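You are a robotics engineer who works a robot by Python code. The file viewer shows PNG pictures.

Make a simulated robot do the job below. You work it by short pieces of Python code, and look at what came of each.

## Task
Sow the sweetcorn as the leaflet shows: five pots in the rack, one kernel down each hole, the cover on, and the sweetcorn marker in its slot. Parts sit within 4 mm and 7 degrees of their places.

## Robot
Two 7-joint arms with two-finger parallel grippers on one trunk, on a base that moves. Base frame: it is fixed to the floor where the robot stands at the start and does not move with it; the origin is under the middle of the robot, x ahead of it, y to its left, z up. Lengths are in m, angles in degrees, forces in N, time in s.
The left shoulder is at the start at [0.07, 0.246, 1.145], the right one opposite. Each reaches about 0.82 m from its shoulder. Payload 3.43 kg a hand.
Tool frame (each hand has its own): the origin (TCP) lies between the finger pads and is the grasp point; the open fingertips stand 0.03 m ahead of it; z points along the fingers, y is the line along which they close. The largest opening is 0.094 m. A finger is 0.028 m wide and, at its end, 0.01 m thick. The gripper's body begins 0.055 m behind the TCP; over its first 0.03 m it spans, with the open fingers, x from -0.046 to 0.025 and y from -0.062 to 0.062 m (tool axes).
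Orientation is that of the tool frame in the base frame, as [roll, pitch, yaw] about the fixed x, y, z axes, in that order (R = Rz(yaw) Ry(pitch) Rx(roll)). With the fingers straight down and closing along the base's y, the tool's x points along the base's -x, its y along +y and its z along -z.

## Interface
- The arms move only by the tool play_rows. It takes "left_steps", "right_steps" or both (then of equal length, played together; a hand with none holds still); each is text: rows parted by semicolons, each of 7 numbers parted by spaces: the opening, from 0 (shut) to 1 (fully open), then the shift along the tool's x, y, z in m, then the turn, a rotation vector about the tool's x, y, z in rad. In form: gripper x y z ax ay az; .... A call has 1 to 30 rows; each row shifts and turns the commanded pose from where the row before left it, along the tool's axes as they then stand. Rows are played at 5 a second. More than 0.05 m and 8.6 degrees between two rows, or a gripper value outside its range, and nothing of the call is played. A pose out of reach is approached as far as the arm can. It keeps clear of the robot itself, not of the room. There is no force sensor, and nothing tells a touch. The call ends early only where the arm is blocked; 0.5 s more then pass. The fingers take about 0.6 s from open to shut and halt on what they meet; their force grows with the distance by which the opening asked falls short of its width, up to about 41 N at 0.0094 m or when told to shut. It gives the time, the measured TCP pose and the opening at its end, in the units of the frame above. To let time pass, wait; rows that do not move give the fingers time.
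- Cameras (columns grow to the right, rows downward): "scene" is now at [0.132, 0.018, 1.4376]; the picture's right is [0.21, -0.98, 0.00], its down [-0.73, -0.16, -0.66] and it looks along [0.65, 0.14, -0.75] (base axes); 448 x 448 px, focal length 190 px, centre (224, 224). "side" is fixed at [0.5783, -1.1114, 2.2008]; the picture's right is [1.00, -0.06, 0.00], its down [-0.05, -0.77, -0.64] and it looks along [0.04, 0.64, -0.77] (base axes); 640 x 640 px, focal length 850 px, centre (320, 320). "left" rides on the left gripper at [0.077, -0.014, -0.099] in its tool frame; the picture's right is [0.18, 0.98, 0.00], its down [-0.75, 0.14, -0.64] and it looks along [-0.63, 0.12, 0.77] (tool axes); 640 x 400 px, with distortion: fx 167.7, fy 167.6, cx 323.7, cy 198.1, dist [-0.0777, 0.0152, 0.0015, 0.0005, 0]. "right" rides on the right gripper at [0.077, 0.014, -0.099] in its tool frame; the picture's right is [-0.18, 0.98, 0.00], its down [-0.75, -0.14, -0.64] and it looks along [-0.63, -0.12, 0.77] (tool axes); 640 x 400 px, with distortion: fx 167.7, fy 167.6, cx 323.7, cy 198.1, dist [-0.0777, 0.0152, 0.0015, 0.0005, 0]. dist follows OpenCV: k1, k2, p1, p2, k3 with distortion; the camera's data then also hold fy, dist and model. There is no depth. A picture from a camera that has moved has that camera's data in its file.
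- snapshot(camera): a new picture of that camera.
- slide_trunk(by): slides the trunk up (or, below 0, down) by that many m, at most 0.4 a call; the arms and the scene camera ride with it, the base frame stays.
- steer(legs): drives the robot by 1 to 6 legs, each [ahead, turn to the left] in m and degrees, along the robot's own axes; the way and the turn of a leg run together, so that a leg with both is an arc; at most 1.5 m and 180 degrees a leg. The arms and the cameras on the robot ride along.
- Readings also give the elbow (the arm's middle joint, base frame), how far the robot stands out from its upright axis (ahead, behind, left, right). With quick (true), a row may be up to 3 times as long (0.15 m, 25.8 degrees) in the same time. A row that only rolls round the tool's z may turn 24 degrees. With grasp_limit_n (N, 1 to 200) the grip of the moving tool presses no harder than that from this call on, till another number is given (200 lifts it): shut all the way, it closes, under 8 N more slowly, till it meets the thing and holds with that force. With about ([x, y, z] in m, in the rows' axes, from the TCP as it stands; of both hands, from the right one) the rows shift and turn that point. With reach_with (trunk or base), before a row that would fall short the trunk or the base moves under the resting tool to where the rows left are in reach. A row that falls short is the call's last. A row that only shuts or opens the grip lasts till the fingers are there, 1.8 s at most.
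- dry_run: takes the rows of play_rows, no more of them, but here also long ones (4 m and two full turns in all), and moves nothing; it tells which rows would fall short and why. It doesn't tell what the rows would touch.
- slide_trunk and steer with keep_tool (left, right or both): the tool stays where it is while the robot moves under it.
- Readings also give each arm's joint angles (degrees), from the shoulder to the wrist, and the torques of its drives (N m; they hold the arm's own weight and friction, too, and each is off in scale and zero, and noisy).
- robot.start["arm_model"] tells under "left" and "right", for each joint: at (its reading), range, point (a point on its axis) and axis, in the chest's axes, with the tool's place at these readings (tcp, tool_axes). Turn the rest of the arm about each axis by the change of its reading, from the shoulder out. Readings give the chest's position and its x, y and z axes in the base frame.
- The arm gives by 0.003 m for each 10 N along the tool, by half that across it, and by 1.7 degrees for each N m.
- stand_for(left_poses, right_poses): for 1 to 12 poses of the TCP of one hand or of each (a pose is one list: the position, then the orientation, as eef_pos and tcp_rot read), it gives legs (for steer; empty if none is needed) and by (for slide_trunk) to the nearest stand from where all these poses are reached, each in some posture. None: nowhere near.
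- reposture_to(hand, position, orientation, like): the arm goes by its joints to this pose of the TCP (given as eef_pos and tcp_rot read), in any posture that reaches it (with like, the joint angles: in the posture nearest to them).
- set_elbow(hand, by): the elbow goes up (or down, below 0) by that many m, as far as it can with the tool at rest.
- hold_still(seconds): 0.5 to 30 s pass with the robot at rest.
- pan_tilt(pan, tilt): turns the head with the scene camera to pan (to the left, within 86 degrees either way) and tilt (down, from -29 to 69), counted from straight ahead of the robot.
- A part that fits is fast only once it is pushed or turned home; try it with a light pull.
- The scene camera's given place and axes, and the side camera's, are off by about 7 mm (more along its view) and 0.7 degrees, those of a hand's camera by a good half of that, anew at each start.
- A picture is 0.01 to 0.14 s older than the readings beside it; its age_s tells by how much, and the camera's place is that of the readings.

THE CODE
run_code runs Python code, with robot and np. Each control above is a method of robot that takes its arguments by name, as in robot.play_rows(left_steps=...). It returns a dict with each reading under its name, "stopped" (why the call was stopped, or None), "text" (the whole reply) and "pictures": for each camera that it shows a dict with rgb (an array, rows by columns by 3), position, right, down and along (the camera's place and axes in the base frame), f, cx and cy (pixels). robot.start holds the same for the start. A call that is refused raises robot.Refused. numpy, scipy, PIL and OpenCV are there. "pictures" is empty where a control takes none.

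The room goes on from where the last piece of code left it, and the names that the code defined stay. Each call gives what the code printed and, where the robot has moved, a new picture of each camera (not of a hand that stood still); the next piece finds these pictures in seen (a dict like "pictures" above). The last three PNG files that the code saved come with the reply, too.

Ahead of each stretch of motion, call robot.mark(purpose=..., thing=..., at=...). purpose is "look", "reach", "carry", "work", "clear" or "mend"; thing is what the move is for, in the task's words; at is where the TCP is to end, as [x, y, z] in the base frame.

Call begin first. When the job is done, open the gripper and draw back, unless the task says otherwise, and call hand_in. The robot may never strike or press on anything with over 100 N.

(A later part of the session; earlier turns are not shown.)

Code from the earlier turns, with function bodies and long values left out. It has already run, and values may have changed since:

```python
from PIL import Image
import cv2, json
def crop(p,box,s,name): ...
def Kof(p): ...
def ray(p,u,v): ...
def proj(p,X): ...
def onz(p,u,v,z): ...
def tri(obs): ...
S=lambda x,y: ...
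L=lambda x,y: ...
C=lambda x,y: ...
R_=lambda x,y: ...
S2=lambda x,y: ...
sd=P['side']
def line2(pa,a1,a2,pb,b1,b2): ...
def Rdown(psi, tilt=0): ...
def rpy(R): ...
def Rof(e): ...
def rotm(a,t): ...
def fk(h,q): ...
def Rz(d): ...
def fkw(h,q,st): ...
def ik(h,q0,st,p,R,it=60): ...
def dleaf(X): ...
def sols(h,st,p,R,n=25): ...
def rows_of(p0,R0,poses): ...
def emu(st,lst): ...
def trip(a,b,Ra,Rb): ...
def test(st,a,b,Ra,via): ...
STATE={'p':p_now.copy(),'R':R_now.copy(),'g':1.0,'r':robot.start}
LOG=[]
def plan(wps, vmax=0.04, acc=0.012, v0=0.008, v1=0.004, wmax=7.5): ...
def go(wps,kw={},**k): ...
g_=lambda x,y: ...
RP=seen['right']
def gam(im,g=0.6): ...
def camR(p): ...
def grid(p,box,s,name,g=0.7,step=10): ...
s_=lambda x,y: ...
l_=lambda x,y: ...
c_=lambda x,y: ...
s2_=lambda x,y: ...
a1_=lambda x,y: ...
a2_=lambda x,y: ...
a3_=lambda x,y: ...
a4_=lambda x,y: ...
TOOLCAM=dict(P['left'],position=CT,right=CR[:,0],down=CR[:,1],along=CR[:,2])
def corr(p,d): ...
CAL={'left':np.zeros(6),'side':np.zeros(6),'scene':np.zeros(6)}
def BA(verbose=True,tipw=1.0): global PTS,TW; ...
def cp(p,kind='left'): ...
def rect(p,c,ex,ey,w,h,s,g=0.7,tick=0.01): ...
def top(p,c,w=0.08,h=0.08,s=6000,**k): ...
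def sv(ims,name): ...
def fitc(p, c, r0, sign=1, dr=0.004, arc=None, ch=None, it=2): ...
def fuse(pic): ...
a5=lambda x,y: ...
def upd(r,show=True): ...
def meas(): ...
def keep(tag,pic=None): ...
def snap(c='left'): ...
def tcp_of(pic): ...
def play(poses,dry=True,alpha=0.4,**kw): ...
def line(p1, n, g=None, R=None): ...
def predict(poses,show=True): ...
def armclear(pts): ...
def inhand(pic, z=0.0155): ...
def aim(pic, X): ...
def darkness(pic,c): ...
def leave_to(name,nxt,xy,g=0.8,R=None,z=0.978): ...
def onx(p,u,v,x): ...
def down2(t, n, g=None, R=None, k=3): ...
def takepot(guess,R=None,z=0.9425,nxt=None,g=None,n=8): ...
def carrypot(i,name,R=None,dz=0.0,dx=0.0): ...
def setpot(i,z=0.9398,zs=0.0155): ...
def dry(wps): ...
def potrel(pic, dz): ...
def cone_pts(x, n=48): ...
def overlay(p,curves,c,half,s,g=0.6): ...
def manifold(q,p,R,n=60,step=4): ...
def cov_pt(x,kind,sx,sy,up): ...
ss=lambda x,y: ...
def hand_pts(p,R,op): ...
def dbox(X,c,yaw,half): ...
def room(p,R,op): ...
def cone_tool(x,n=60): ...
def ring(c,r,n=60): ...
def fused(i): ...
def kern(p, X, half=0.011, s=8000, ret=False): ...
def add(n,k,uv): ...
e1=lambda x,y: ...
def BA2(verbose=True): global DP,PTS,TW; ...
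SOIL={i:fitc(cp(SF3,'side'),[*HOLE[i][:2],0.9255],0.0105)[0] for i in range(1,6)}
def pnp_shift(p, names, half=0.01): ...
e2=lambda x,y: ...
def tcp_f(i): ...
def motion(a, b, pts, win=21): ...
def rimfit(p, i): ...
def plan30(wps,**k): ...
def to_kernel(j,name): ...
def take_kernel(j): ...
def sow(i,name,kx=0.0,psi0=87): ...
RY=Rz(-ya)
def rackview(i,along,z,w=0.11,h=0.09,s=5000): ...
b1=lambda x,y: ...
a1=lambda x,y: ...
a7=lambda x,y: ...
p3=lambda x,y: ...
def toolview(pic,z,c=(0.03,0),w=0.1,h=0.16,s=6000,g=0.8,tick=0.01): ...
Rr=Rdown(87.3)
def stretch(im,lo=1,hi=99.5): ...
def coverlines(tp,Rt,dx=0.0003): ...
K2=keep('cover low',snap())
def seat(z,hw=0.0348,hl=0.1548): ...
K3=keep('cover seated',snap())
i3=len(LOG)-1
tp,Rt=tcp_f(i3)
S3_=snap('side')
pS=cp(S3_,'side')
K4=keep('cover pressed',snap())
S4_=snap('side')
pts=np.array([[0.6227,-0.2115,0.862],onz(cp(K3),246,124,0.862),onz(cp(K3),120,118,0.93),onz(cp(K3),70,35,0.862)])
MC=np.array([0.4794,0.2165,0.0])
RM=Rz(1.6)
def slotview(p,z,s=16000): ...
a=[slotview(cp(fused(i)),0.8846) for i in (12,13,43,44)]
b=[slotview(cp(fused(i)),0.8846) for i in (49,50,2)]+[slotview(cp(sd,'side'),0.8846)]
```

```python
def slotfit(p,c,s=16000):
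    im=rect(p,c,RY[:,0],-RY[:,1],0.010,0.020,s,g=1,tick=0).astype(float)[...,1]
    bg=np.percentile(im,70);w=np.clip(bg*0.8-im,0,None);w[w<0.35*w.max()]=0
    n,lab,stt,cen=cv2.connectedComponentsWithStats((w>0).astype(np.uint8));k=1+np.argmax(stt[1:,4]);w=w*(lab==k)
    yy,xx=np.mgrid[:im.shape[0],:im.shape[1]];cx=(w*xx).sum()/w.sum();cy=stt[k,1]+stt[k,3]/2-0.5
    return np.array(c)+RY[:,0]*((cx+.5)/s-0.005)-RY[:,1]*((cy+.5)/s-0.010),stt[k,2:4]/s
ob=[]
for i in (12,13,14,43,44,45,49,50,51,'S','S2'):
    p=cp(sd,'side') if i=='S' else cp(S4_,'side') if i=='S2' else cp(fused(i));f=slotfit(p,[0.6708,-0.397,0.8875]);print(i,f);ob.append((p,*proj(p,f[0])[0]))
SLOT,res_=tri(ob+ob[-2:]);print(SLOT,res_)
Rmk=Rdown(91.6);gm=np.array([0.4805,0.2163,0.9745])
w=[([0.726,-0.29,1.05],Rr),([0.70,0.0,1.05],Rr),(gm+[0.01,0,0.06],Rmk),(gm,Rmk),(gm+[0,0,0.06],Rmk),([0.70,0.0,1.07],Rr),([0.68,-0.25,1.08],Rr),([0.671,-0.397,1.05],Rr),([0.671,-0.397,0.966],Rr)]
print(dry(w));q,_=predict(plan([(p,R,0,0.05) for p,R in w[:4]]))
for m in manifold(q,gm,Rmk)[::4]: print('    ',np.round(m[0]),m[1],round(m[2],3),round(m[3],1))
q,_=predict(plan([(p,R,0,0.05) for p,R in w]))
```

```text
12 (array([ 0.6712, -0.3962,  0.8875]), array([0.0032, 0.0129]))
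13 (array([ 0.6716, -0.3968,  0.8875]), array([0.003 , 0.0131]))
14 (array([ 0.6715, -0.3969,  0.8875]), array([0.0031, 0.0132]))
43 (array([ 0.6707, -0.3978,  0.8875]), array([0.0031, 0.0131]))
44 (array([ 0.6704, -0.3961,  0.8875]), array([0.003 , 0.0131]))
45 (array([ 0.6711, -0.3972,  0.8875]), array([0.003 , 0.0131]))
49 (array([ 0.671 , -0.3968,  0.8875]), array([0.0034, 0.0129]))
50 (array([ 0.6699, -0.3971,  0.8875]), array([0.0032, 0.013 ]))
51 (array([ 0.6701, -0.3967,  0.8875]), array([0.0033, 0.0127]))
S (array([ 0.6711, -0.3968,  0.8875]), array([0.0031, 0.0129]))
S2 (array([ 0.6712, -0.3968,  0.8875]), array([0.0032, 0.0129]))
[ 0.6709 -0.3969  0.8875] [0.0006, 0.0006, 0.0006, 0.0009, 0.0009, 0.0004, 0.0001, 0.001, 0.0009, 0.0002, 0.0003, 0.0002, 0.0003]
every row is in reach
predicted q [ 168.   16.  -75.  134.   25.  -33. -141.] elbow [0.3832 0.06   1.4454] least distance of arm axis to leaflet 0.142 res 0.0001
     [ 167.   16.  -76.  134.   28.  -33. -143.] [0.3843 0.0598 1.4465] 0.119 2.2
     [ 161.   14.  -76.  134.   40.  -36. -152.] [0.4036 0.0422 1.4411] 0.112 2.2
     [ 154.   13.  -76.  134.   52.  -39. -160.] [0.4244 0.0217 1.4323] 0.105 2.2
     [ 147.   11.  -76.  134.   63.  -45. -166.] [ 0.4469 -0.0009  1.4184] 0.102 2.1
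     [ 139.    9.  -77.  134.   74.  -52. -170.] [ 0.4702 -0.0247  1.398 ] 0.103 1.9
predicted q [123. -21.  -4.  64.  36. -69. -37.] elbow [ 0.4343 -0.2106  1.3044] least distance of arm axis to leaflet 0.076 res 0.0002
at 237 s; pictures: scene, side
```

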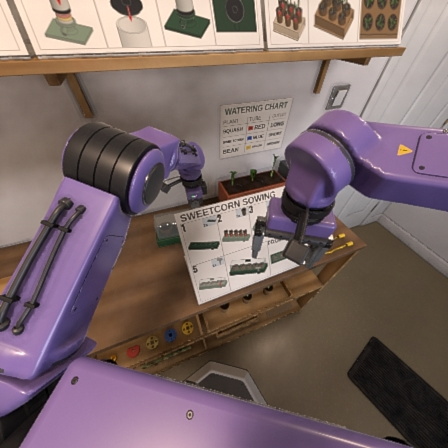

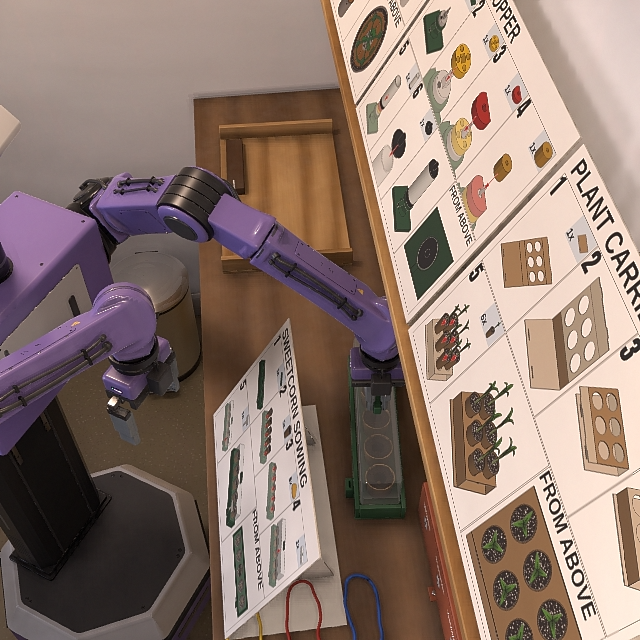

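```python
p0=STATE['p'].copy()
robot.mark(purpose='clear',thing='cover',at=[float(p0[0]),float(p0[1]),1.045])
pu=p0+[0,0,0.0035]
ps=[(0.0,pu,STATE['R']),(0.30,pu,STATE['R']),(0.30,pu+[0,0,0.001],STATE['R'])]
for dz in [0.004,0.009,0.016,0.025,0.035,0.045]:
    ps.append((0.30,pu+[0,0,dz],STATE['R']))
r=play(ps)
print(r['text'][:900])
```

```text
t 240.1 stopped None tcp [0.7258, -0.2919, 1.0456] [179.9, -0.1, 87.4] open 0.0287 
  q [133.9, -11.2, -9.8, 72.4, 37.4, -74.7, -48.0] elbow [0.4461, -0.1596, 1.3604] chest [0.0894, -0.179, 1.1826]
  rows 9 err mm [-0.4 -1.4  0.9] deg [ 0.1 -0.1  0.1]
time_s: 240.1
left_eef_pos: [0.7258, -0.2919, 1.0456]
left_tcp_rot: [179.9, -0.1, 87.4]
left_opening: 0.0287
left_joint angles: [133.9, -11.2, -9.8, 72.4, 37.4, -74.7, -48.0]
left_joint torques: [19.17, 1.57, -2.33, -7.94, 0.03, -0.1, 0.06]
left_elbow: [0.4461, -0.1596, 1.3604]
right_eef_pos: [0.3712, -0.4016, 1.1777]
right_tcp_rot: [179.9, 0.0, 149.8]
right_opening: 0.0937
right_joint angles: [142.9, 29.9, 70.5, 114.1, 104.4, 99.6, -137.4]
right_joint torques: [14.93, 0.73, 4.48, -3.29, 0.06, -0.04, 0.03]
right_elbow: [0.1115, -0.6143, 1.3897]
left joints allow a turn about the tool's z of: [170.0, -70.0]
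trunk travel left (down, up): [-0.763, 0.077]
robot x, y, heading: [0.0899, -0.1774, -30.0]
stands out: [0.66, 0.272, 0.31, 0.435]
chest position: [0.0894, -0.179, 1.1826]
chest axes: [[0.8648, -0.5022, -0.0002], [0.5022, 0.8648, 0.0], [0.0002, -0.0001, 1.0]]
head pan, tilt: [12.4, 48.
at 240 s; pictures: scene, left, side
```

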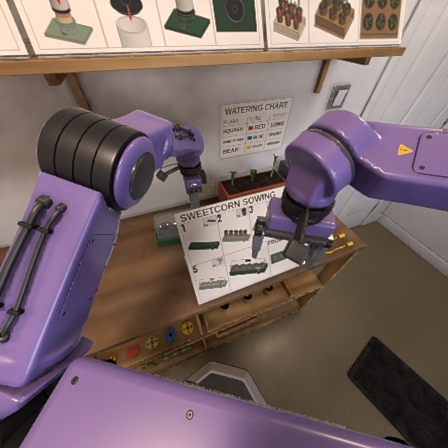

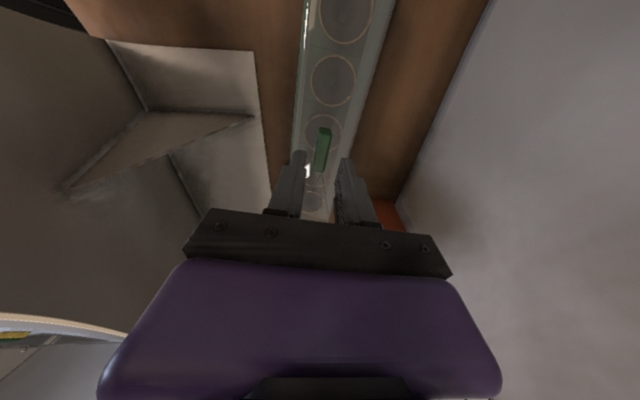

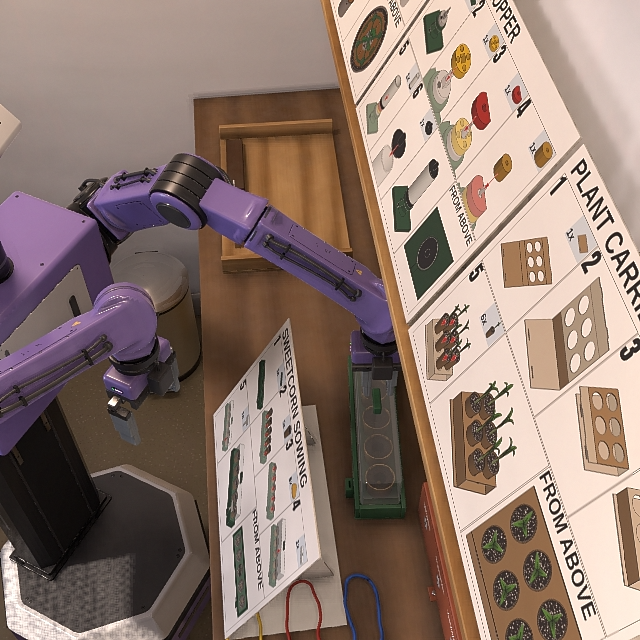

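```python
keep('cover_released')
gm=np.array([0.4805,0.2163,0.9745]);Rmk=Rdown(91.6)
robot.mark(purpose='reach',thing='sweetcorn marker',at=gm.tolist())
wps=[((0.722,-0.27,1.056),Rr,0.28,0.02),((0.69,0.0,1.056),Rdown(89.5),0.24,0.15),(gm+[0.003,0,0.075],Rmk,0.22,0.04),(gm+[0,0,0.028],Rmk,0.22,0)]
ps=plan30(wps,v0=0.010,v1=0.004)
print(len(ps));predict(ps)
for g,p,R in ps: print(np.round(p,3),end=' ')
```

```text
22
predicted q [ 168.   11.  -77.  134.   27.  -39. -139.] elbow [0.371  0.0365 1.4542] least distance of arm axis to leaflet 0.172 res 0.0001
[ 0.724 -0.28   1.051] [ 0.721 -0.262  1.055] [ 0.718 -0.237  1.056] [ 0.715 -0.207  1.056] [ 0.71  -0.171  1.056] [ 0.706 -0.131  1.056] [ 0.699 -0.092  1.056] [ 0.688 -0.054  1.056] [ 0.674 -0.017  1.055] [0.656 0.019 1.055] [0.635 0.052 1.054] [0.61  0.083 1.053] [0.584 0.111 1.053] [0.561 0.135 1.052] [0.54  0.157 1.051] [0.521 0.177 1.051] [0.505 0.194 1.05 ] [0.492 0.207 1.042] [0.485 0.214 1.03 ] [0.482 0.216 1.017] [0.481 0.216 1.008] [0.48  0.216 1.002]
at 240 s; pictures: none, as the robot has not moved
```

```python
r=play(ps)
```

```text
t 245.0 stopped None tcp [0.4803, 0.2172, 1.0023] [179.9, 0.0, 91.4] open 0.0218 
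  q [159.4, 8.8, -77.9, 134.4, 42.8, -42.8, -151.1] elbow [0.4028, 0.0097, 1.4453] chest [0.09, -0.179, 1.1841]
  rows 22 err mm [-0.2  0.9 -0.2] deg [ 0.  -0.1 -0.2]
at 245 s; pictures: scene, left, side
```

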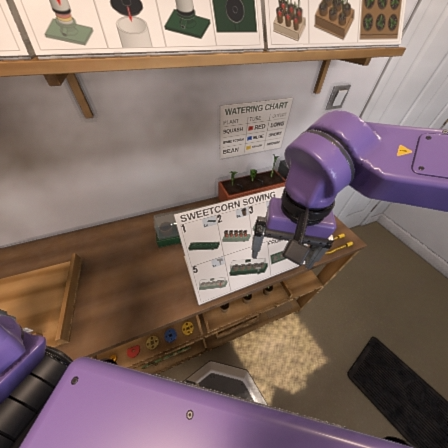

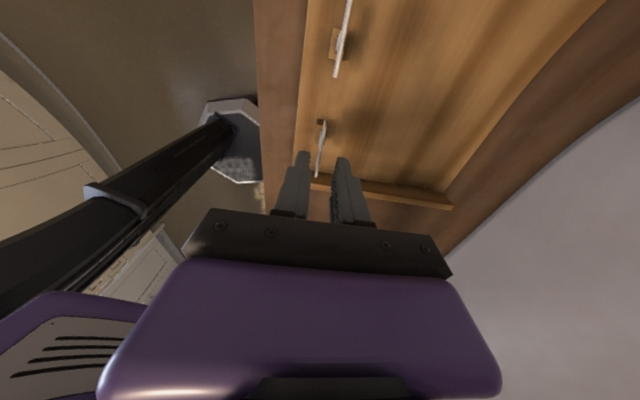

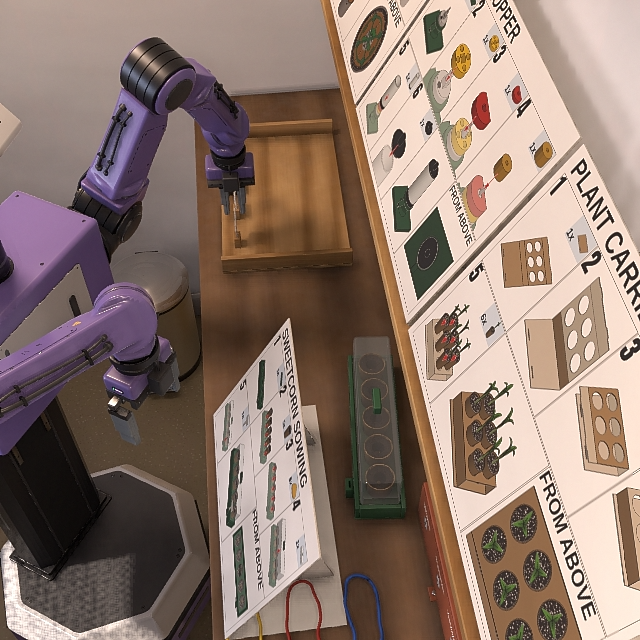

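```python
keep('mk_above');i=len(LOG)-1
p=cp(fused(i),'left');print(tcp_f(i)[0],STATE['p'])
a=grid(p,(285,100,365,200),9,None,0.8)
b=top(p,(0.4805,0.2163,0.951),w=0.05,h=0.09,s=10000)
sv([a,b],'a.png')
c=top(p,(0.4805,0.2163,0.895),w=0.05,h=0.06,s=15000)
sv([c],'b.png')
```

```text
[0.48   0.2177 1.0024] [0.4804 0.2167 1.0024]
at 245 s; pictures: a.png, b.png
```

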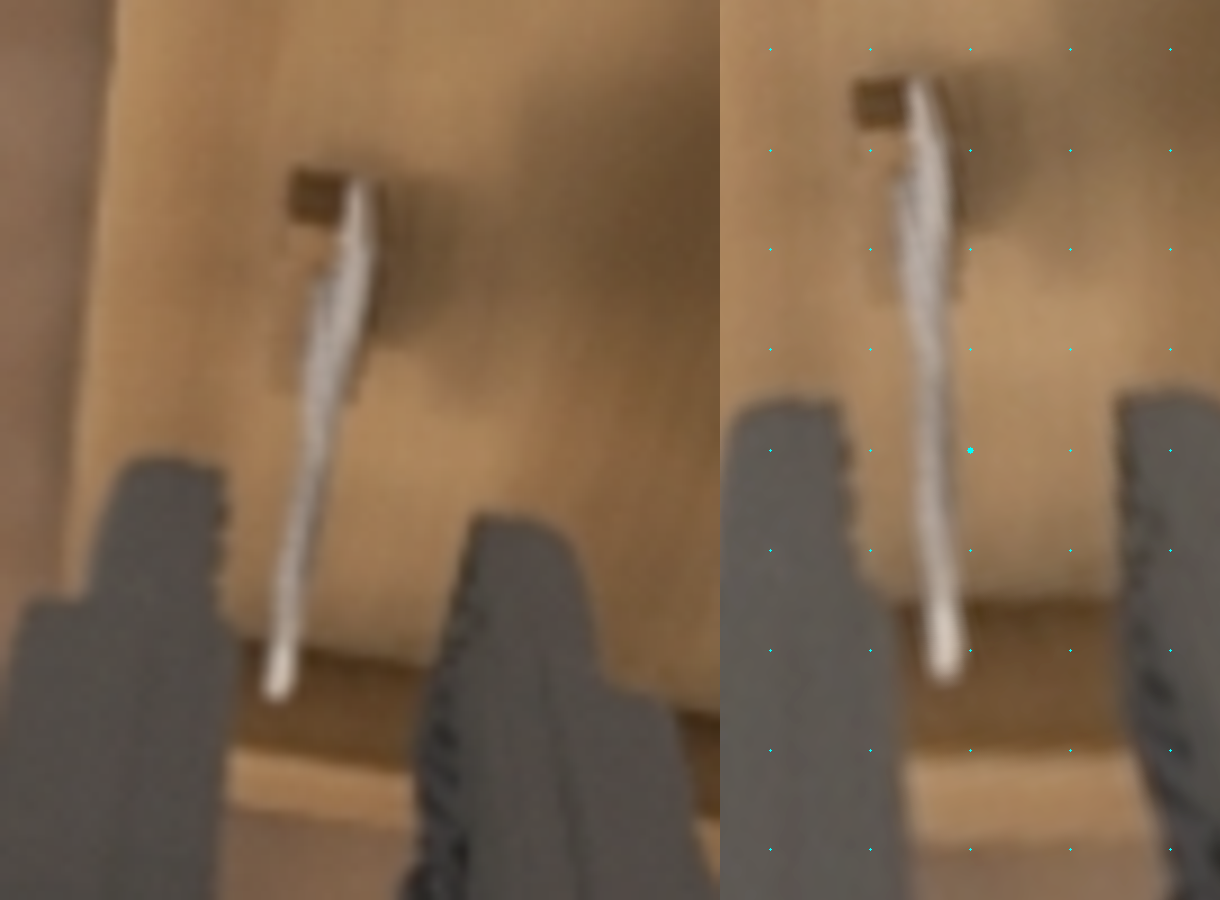

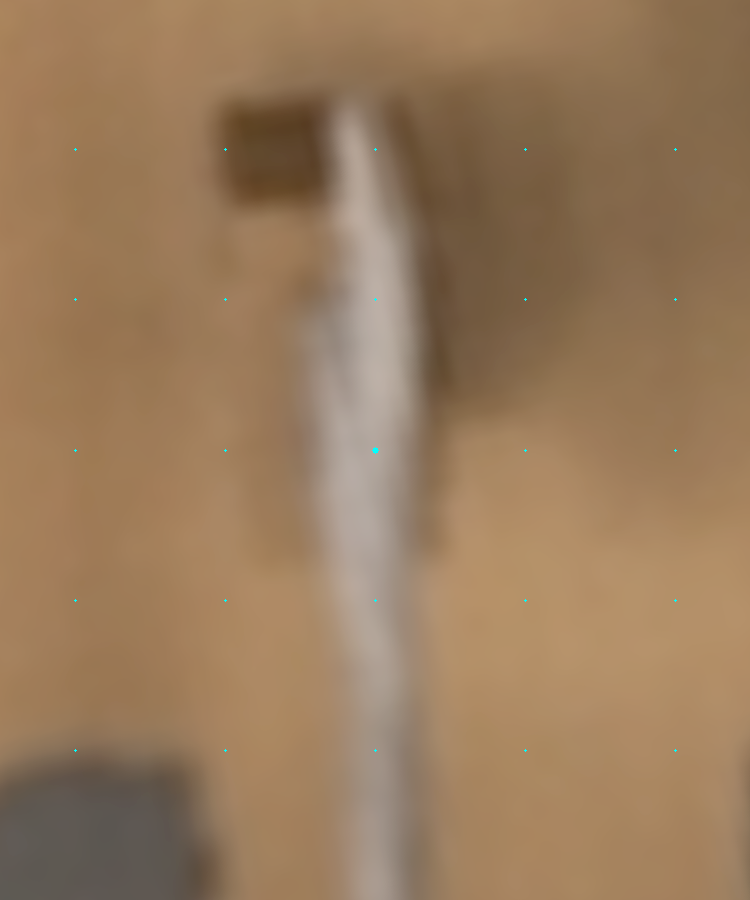

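```python
def ridge(p,z,c,ys,s=20000):
    im=rect(p,[c[0],c[1],z],[1,0,0],[0,-1,0],0.016,0.09,s,g=1,tick=0).astype(float)
    w=im[...,2]  # blue: white marker against wood
    out=[]
    for y in ys:
        row=int((0.045-y)*s);pr=w[row-8:row+8].mean(0);bg=np.percentile(pr,25);q=np.clip(pr-bg-0.4*(pr.max()-bg),0,None)
        x=(q*np.arange(len(q))).sum()/q.sum()
        out.append((c[1]+y,c[0]+(x+.5)/s-0.008,(q>0).sum()/s,pr.max()))
    return np.array(out),im
o,im=ridge(p,0.951,(0.477,0.2163),np.arange(-0.021,0.036,0.003))
print(np.round(o,4))
b=top(p,(0.477,0.2205,0.951),w=0.03,h=0.08,s=12000,g=1.0)
b2=stretch(top(p,(0.477,0.2205,0.951),w=0.03,h=0.08,s=12000,g=1.0,tick=0)[...,2:3].repeat(3,2))
ps_=cp(seen['side'],'side')
print(proj(ps_,[[0.477,0.1935,0.951],[0.477,0.2205,0.895]]))
c=grid(ps_,(215,190,265,270),12,None,0.8)
sv([b,b2,c],'a.png')
```

```text
[[  0.1953   0.478    0.0032 147.25  ]
 [  0.1983   0.4779   0.0032 160.8125]
 [  0.2013   0.4777   0.0032 131.3125]
 [  0.2043   0.4775   0.0034 118.375 ]
 [  0.2073   0.477    0.0034 117.3125]
 [  0.2103   0.4765   0.003  121.5   ]
 [  0.2133   0.4765   0.0028 112.3125]
 [  0.2163   0.4763   0.0028 109.4375]
 [  0.2193   0.4764   0.003  102.    ]
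 [  0.2223   0.4763   0.0032 100.    ]
 [  0.2253   0.4765   0.0031 116.3125]
 [  0.2283   0.476    0.0032 122.1875]
 [  0.2313   0.4758   0.0038 125.625 ]
 [  0.2343   0.4755   0.004  133.375 ]
 [  0.2373   0.4758   0.0044 131.3125]
 [  0.2403   0.4761   0.005  139.5625]
 [  0.2433   0.4764   0.004  139.    ]
 [  0.2463   0.4763   0.0035 131.3125]
 [  0.2493   0.4757   0.0028 120.5625]]
[[234.2108 225.4849]
 [236.3724 235.4259]]
at 245 s; pictures: a.png
```

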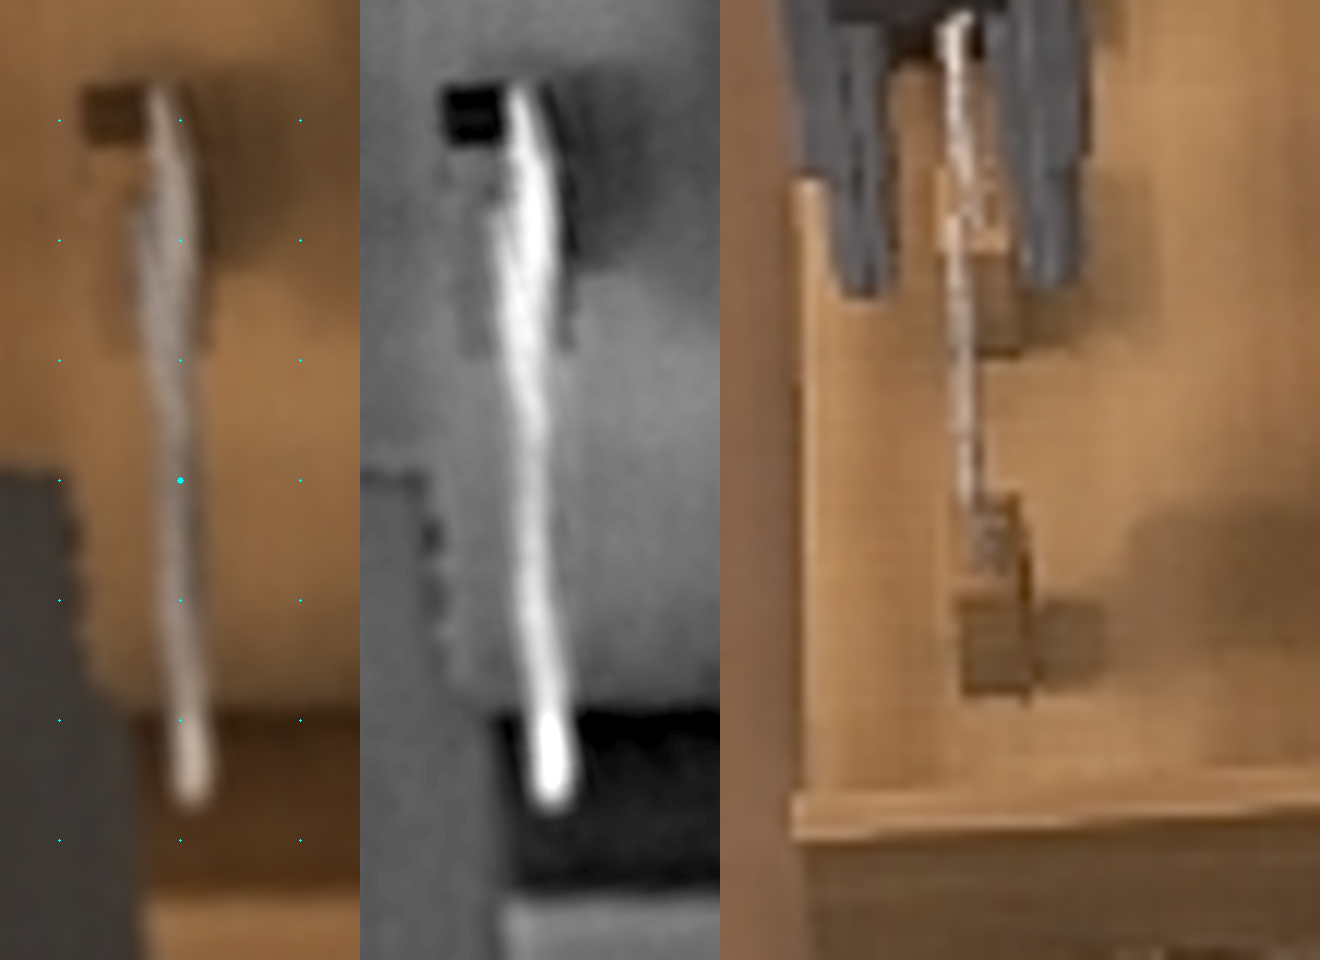

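```python
gm=np.array([0.4769,0.2207,0.9745]);Rmk=Rdown(92.0)
t=gm+(STATE['p']-tcp_f(i)[0]);print(t)
robot.mark(purpose='reach',thing='sweetcorn marker',at=gm.tolist())
ps=down2(t,7,0.15,Rmk,3)
r=play(ps)
```

```text
[0.4774 0.2197 0.9745]
t 246.7 stopped None tcp [0.4779, 0.2202, 0.9745] [179.9, 0.2, 91.8] open 0.0139 
  q [159.0, 14.2, -76.8, 134.2, 43.8, -37.0, -155.2] elbow [0.4163, 0.0341, 1.4365] chest [0.0917, -0.1779, 1.1827]
  rows 7 err mm [0.5 0.5 0. ] deg [-0.2  -0.11 -0.2 ]
at 247 s; pictures: scene, left, side
```

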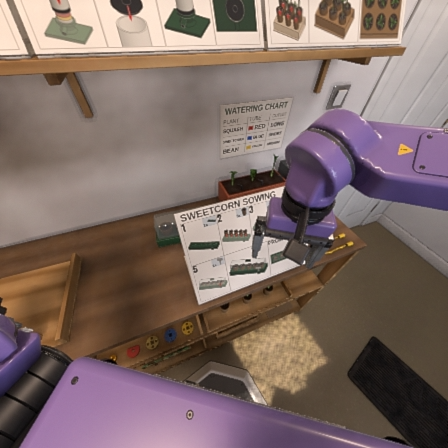

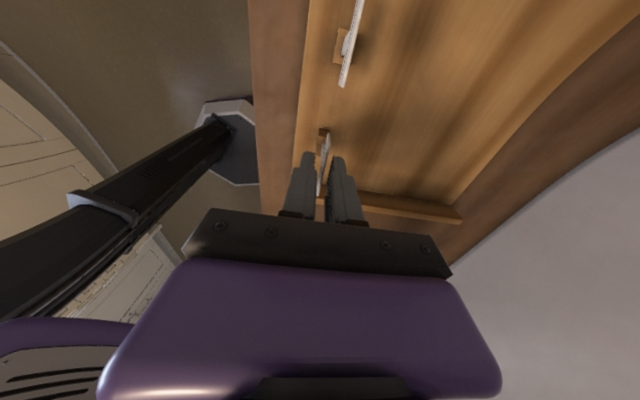

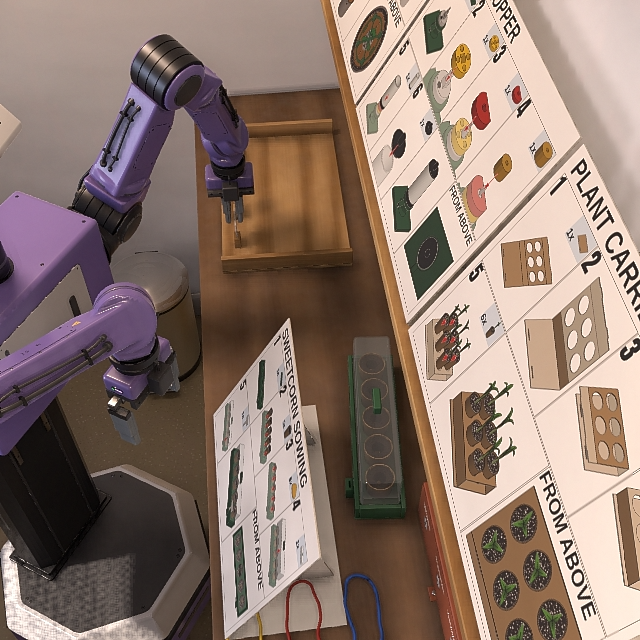

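```python
keep('mk_at');j=len(LOG)-1
p2=cp(fused(j),'left');print(tcp_f(j)[0],STATE['p'])
a=grid(p2,(290,115,360,215),9,None,0.8)
b=toolview(LOG[j][1],0.0235,c=(0.0,0),w=0.04,h=0.09,s=10000)
b2=toolview(LOG[j][1],0.030,c=(0.0,0),w=0.04,h=0.09,s=10000)
sv([a,b,b2],'a.png')
ps_=cp(seen['side'],'side')
c=grid(ps_,(215,190,265,260),13,None,0.8);sv([c],'b.png')
```

```text
[0.4776 0.2206 0.9746] [0.4776 0.2199 0.9745]
at 247 s; pictures: a.png, b.png
```

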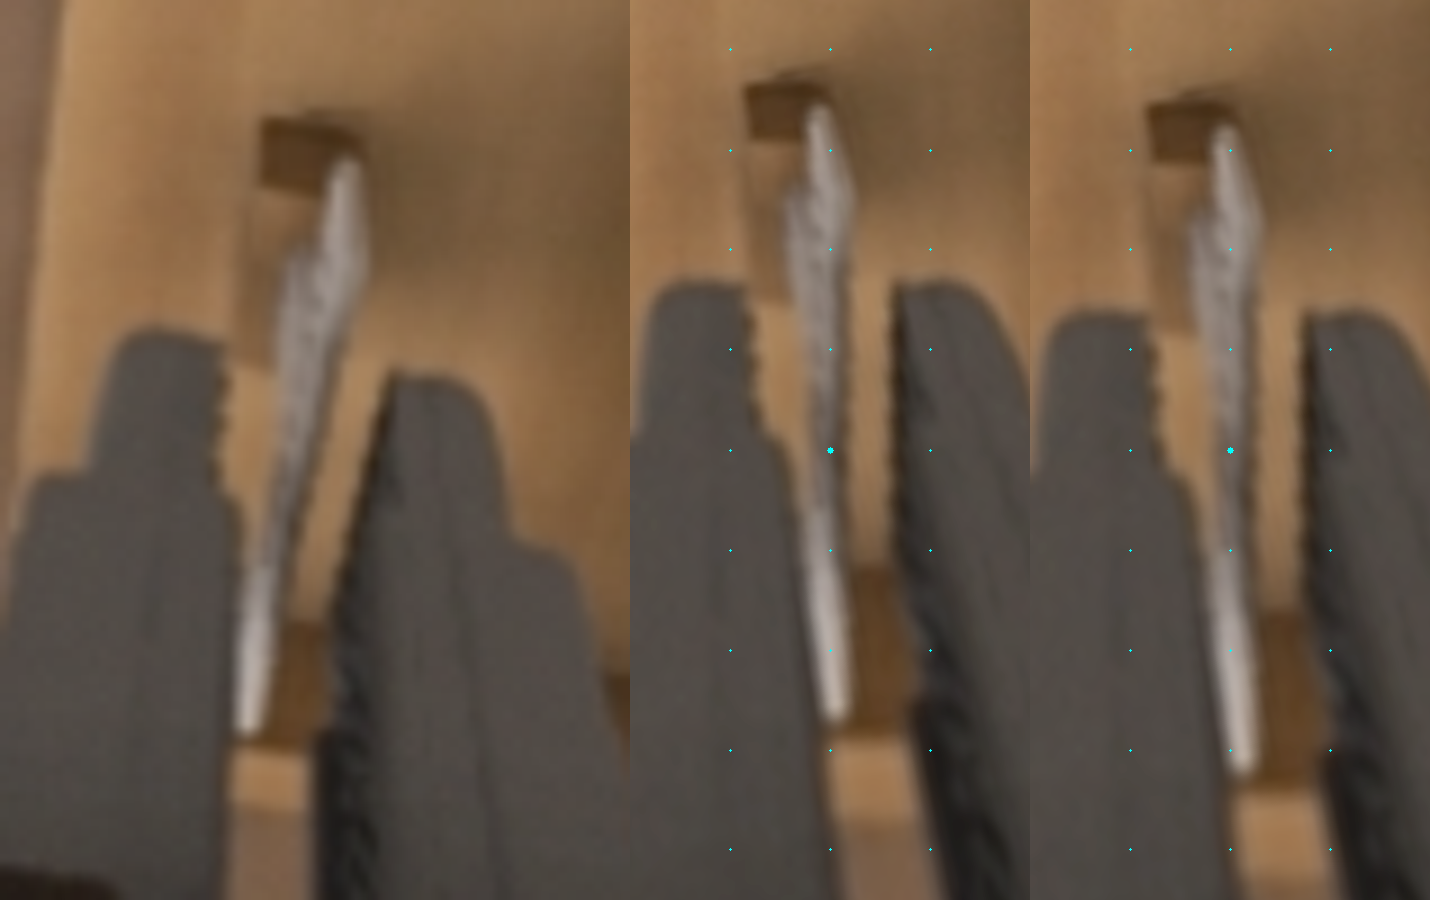

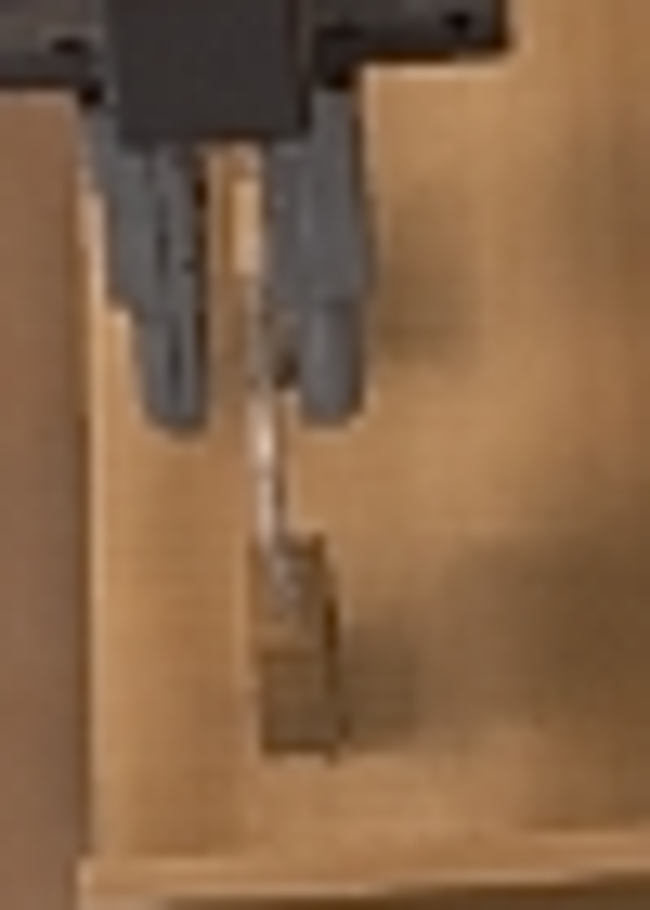

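```python
p0=STATE['p'].copy();R0=STATE['R']
r=play([(0.0,p0,R0),(0.0,p0,R0)],grasp_limit_n=35)
keep('mk_closed',snap('left'))
print('opening',r['left_opening'],r['left_joint torques'])
a=toolview(LOG[-1][1],0.0235,c=(0.0,0),w=0.04,h=0.09,s=10000)
robot.mark(purpose='carry',thing='sweetcorn marker',at=[0.6709,-0.3969,0.967])
r=play(line(p0+[0,0,0.036],8,0.0,R0))
keep('mk_lift',snap('left'))
print('opening',r['left_opening'],r['left_joint torques'])
b=toolview(LOG[-1][1],0.0235,c=(0.0,0),w=0.04,h=0.09,s=10000)
sv([a,b],'a.png')
```

```text
t 247.5 stopped None tcp [0.4783, 0.22, 0.9744] [179.8, 0.1, 91.8] open 0.0009 
  q [159.0, 14.2, -76.7, 134.2, 43.8, -36.9, -155.2] elbow [0.4163, 0.0341, 1.4365] chest [0.0918, -0.178, 1.1827]
  rows 2 err mm [ 0.7  0.1 -0.1] deg [-0.01 -0.16 -0.12]
opening 0.0009 [4.96, -9.48, -2.56, -3.5, 0.0, -0.02, 0.01]
t 249.5 stopped None tcp [0.4789, 0.2203, 1.0111] [179.9, 0.2, 91.8] open 0.0009 
  q [159.6, 7.5, -79.2, 134.2, 42.5, -45.0, -150.0] elbow [0.396, 0.0068, 1.4463] chest [0.0916, -0.1781, 1.1827]
  rows 8 err mm [1.3 0.4 0.6] deg [-0.12 -0.06 -0.12]
opening 0.0009 [4.89, -8.6, -2.92, -5.3, -0.06, -0.11, 0.06]
at 249 s; pictures: scene, left, side, a.png
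```

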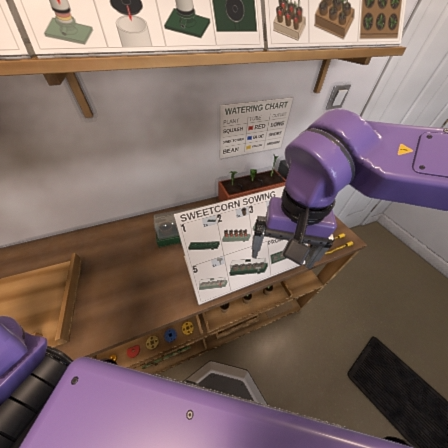

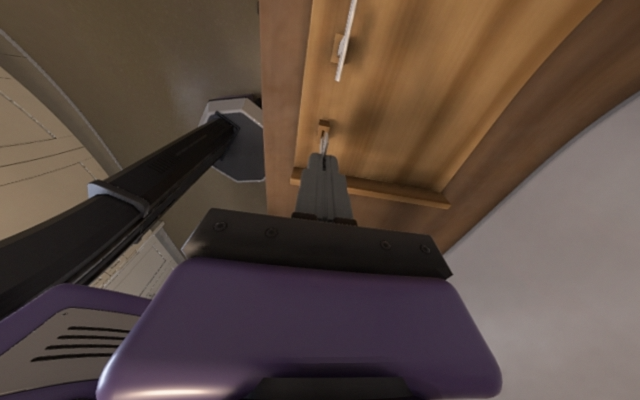

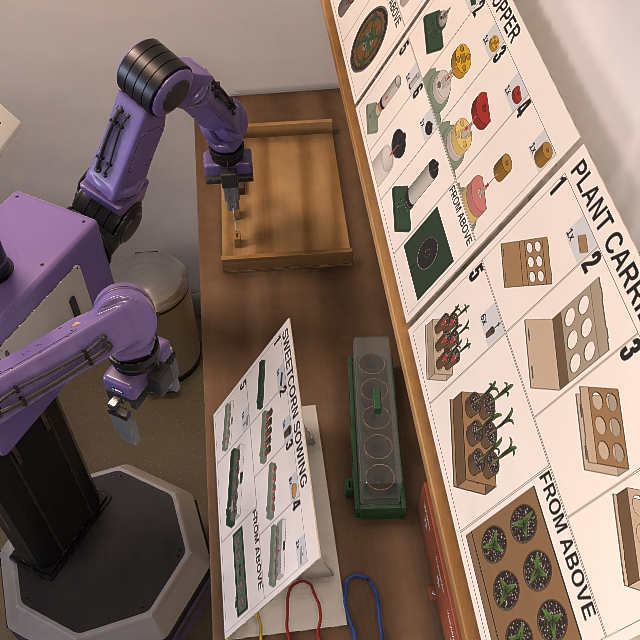

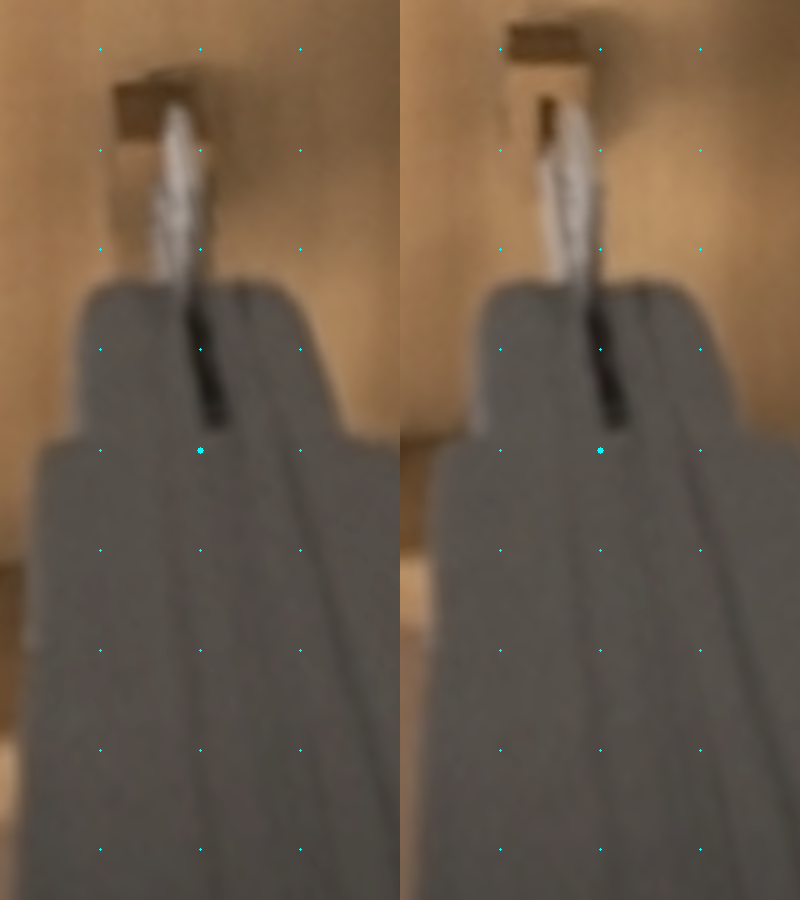

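```python
k=len(LOG)-1
pk=cp(fused(k),'left');T,Rt=tcp_f(k);print(T,STATE['p'])
tc=dict(corr(TOOLCAM,CAL['left']),rgb=LOG[k][1]['rgb'])
def mk_outline(dx=0,dy=0,z0=0.0235,L=0.078,lean=0,ly=0):
    P=[(-.027,0),(.027,0),(.027,.025),(.006,.025),(.006,L-.008),(0,L),(-.006,L-.008),(-.006,.025),(-.027,.025),(-.027,0)]
    X=[]
    for a,b in zip(P[:-1],P[1:]):
        for t in np.linspace(0,1,12):
            u=np.array(a)*(1-t)+np.array(b)*t;X.append([dx+u[0]+lean*u[1],dy+ly*u[1],z0+u[1]])
    return np.array(X)
a=grid(tc,(305,112,345,162),18,None,0.9)
b=a.copy()
for q in (proj(tc,mk_outline())-(305,112))*18: cv2.circle(b,(int(q[0]),int(q[1])),2,(0,255,255),-1)
sv([a,b],'a.png')
ps_=cp(seen['side'],'side')
c=grid(ps_,(215,185,265,255),13,None,0.8);d=c.copy()
for q in (proj(ps_,mk_outline()@Rt.T+T)-(215,185))*13: cv2.circle(d,(int(q[0]),int(q[1])),2,(0,255,255),-1)
sv([c,d],'b.png')
```

```text
[0.4777 0.2205 1.0108] [0.4781 0.2201 1.0107]
at 249 s; pictures: a.png, b.png
```

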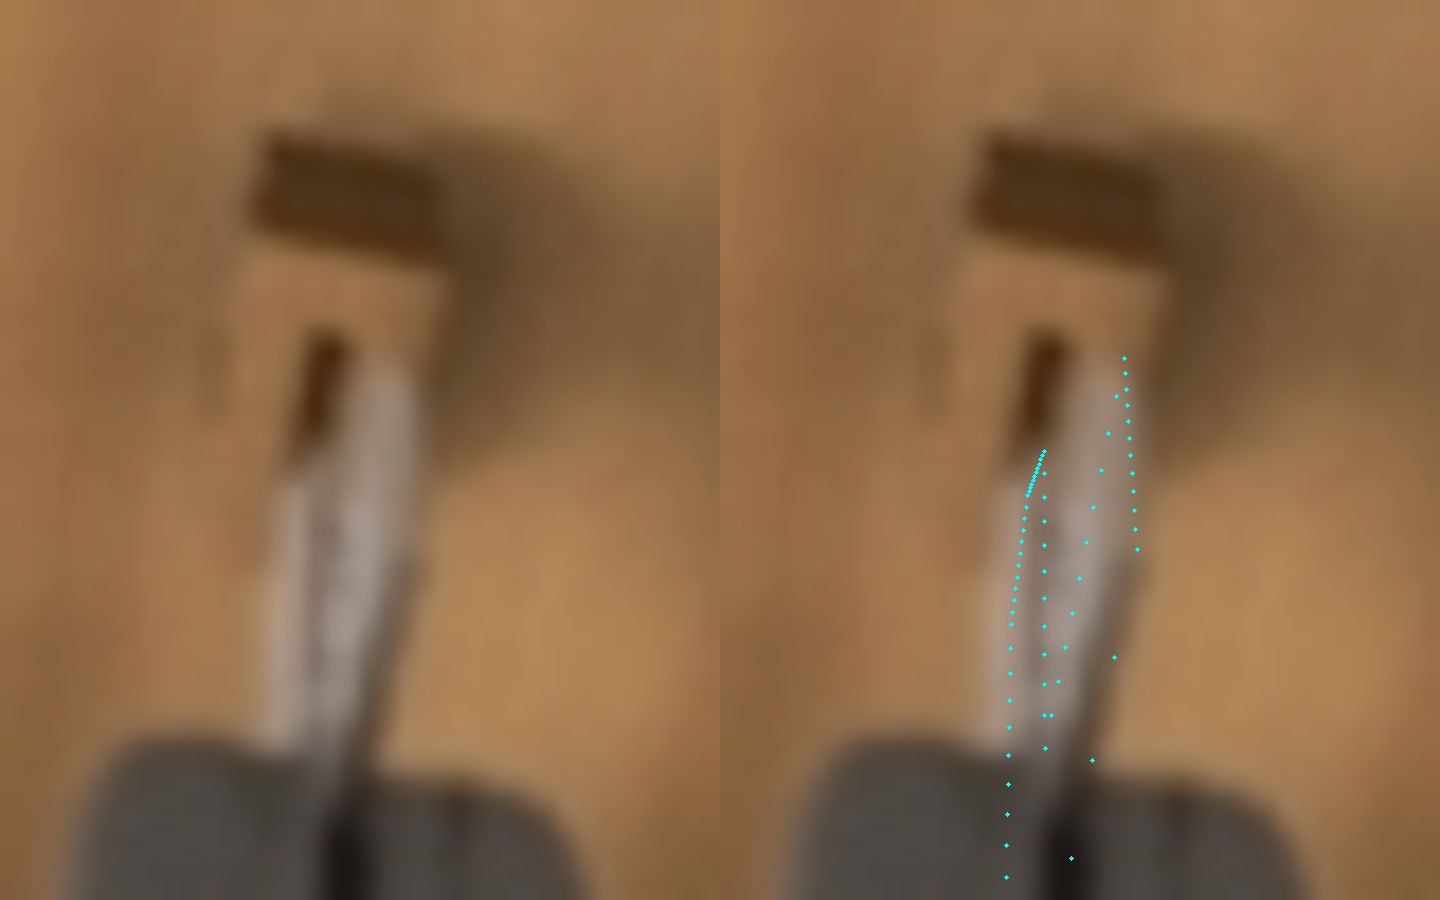

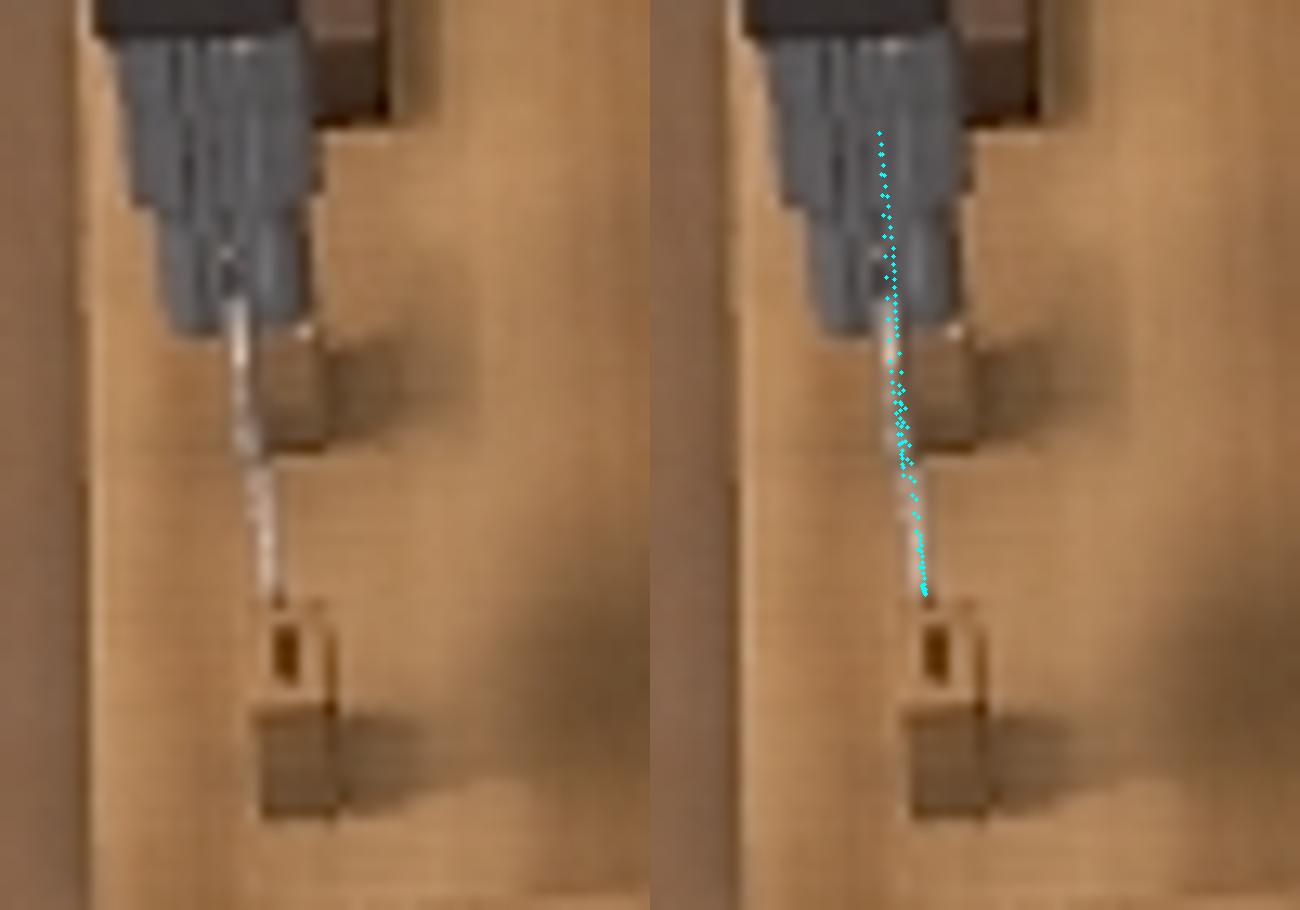

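```python
def rl(y,z,off=0): return np.array([SLOT[0]+0.0478*(y-SLOT[1])+off,y,z])
tgt=np.array(SLOT)+[0.0005,0,0.1015+0.014]
wps=[(STATE['p']+[0.002,0,0.035],Rdown(91.5),0,0.025),((0.672,0.06,1.05),Rdown(89),0,0.12),(rl(-0.12,1.045,-0.003),Rr,0,0.03),(rl(-0.37,1.025,-0.001),Rr,0,0.03),(tgt,Rr,0,0)]
ps=plan30(wps,v0=0.008,v1=0.003);print(len(ps))
q=np.array(STATE['r']['left_joint angles']);c=STATE['r']['chest position'];s_=(c[0],c[1],STATE['r']['robot x, y, heading'][2],c[2])
for g,p,R in ps:
    q,e=ik('left',q,s_,p,R);pts=fkw('left',q,s_)[2]
    print(np.round(p,3),'hand-leaflet %.3f'%dleaf(hand_pts(p,R,0.002)).min(),'arm axis %.3f'%armclear(pts),'off rack line %.4f'%(p[0]-rl(p[1],0)[0]),np.round(q))
print(robot.dry_run(left_steps=rows_of(STATE['p'],STATE['R'],ps))['text'])
```

```text
26
[0.479 0.22  1.021] hand-leaflet 0.389 arm axis 0.365 off rack line -0.2217 [ 160.    6.  -80.  134.   42.  -47. -149.]
[0.483 0.218 1.037] hand-leaflet 0.386 arm axis 0.365 off rack line -0.2178 [ 160.    3.  -80.  134.   42.  -51. -146.]
[0.497 0.206 1.046] hand-leaflet 0.373 arm axis 0.365 off rack line -0.2026 [ 159.    0.  -77.  133.   43.  -54. -143.]
[0.518 0.188 1.047] hand-leaflet 0.353 arm axis 0.365 off rack line -0.1807 [ 157.   -1.  -73.  132.   45.  -55. -139.]
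[0.543 0.167 1.047] hand-leaflet 0.329 arm axis 0.361 off rack line -0.1544 [ 156.   -3.  -68.  130.   47.  -56. -134.]
[0.573 0.143 1.048] hand-leaflet 0.304 arm axis 0.345 off rack line -0.1241 [ 154.   -4.  -63.  127.   50.  -58. -128.]
[0.602 0.118 1.048] hand-leaflet 0.279 arm axis 0.323 off rack line -0.0932 [ 151.   -5.  -59.  123.   51.  -60. -123.]
[0.63  0.091 1.049] hand-leaflet 0.254 arm axis 0.302 off rack line -0.0644 [ 149.   -6.  -55.  119.   53.  -62. -117.]
[0.652 0.059 1.049] hand-leaflet 0.226 arm axis 0.280 off rack line -0.0408 [ 147.   -8.  -51.  115.   55.  -63. -112.]
[0.667 0.024 1.049] hand-leaflet 0.197 arm axis 0.256 off rack line -0.0239 [ 146.  -10.  -47.  113.   56.  -65. -106.]
[ 0.675 -0.014  1.048] hand-leaflet 0.165 arm axis 0.232 off rack line -0.0140 [ 145.  -14.  -43.  111.   58.  -66. -101.]
[ 0.678 -0.052  1.047] hand-leaflet 0.133 arm axis 0.207 off rack line -0.0097 [145. -17. -39. 110.  59. -67. -97.]
[ 0.68  -0.091  1.046] hand-leaflet 0.104 arm axis 0.184 off rack line -0.0059 [144. -20. -36. 108.  61. -68. -92.]
[ 0.68  -0.13   1.044] hand-leaflet 0.072 arm axis 0.166 off rack line -0.0032 [145. -21. -31. 105.  59. -68. -85.]
[ 0.679 -0.168  1.041] hand-leaflet 0.048 arm axis 0.150 off rack line -0.0026 [145. -21. -25. 102.  56. -67. -78.]
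[ 0.678 -0.206  1.038] hand-leaflet 0.042 arm axis 0.142 off rack line -0.0023 [145. -21. -21.  98.  53. -67. -71.]
[ 0.676 -0.241  1.035] hand-leaflet 0.039 arm axis 0.138 off rack line -0.0020 [143. -21. -17.  94.  50. -67. -65.]
[ 0.675 -0.272  1.033] hand-leaflet 0.036 arm axis 0.135 off rack line -0.0018 [142. -21. -14.  90.  48. -68. -59.]
[ 0.674 -0.3    1.031] hand-leaflet 0.033 arm axis 0.131 off rack line -0.0016 [140. -21. -11.  85.  46. -69. -54.]
[ 0.673 -0.325  1.029] hand-leaflet 0.031 arm axis 0.128 off rack line -0.0014 [138. -21.  -9.  81.  44. -70. -49.]
[ 0.672 -0.346  1.027] hand-leaflet 0.029 arm axis 0.125 off rack line -0.0012 [135. -21.  -7.  76.  43. -72. -45.]
[ 0.672 -0.364  1.023] hand-leaflet 0.028 arm axis 0.121 off rack line -0.0009 [133. -21.  -6.  72.  42. -73. -42.]
[ 0.671 -0.377  1.017] hand-leaflet 0.027 arm axis 0.116 off rack line -0.0004 [131. -21.  -5.  69.  40. -73. -39.]
[ 0.671 -0.387  1.011] hand-leaflet 0.026 arm axis 0.111 off rack line -0.0000 [129. -21.  -4.  67.  39. -73. -37.]
[ 0.671 -0.393  1.006] hand-leaflet 0.026 arm axis 0.106 off rack line 0.0003 [128. -21.  -4.  65.  39. -74. -36.]
[ 0.671 -0.397  1.003] hand-leaflet 0.026 arm axis 0.104 off rack line 0.0005 [127. -21.  -4.  64.  38. -74. -36.]
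every row is in reach
at 249 s; pictures: scene, side
```

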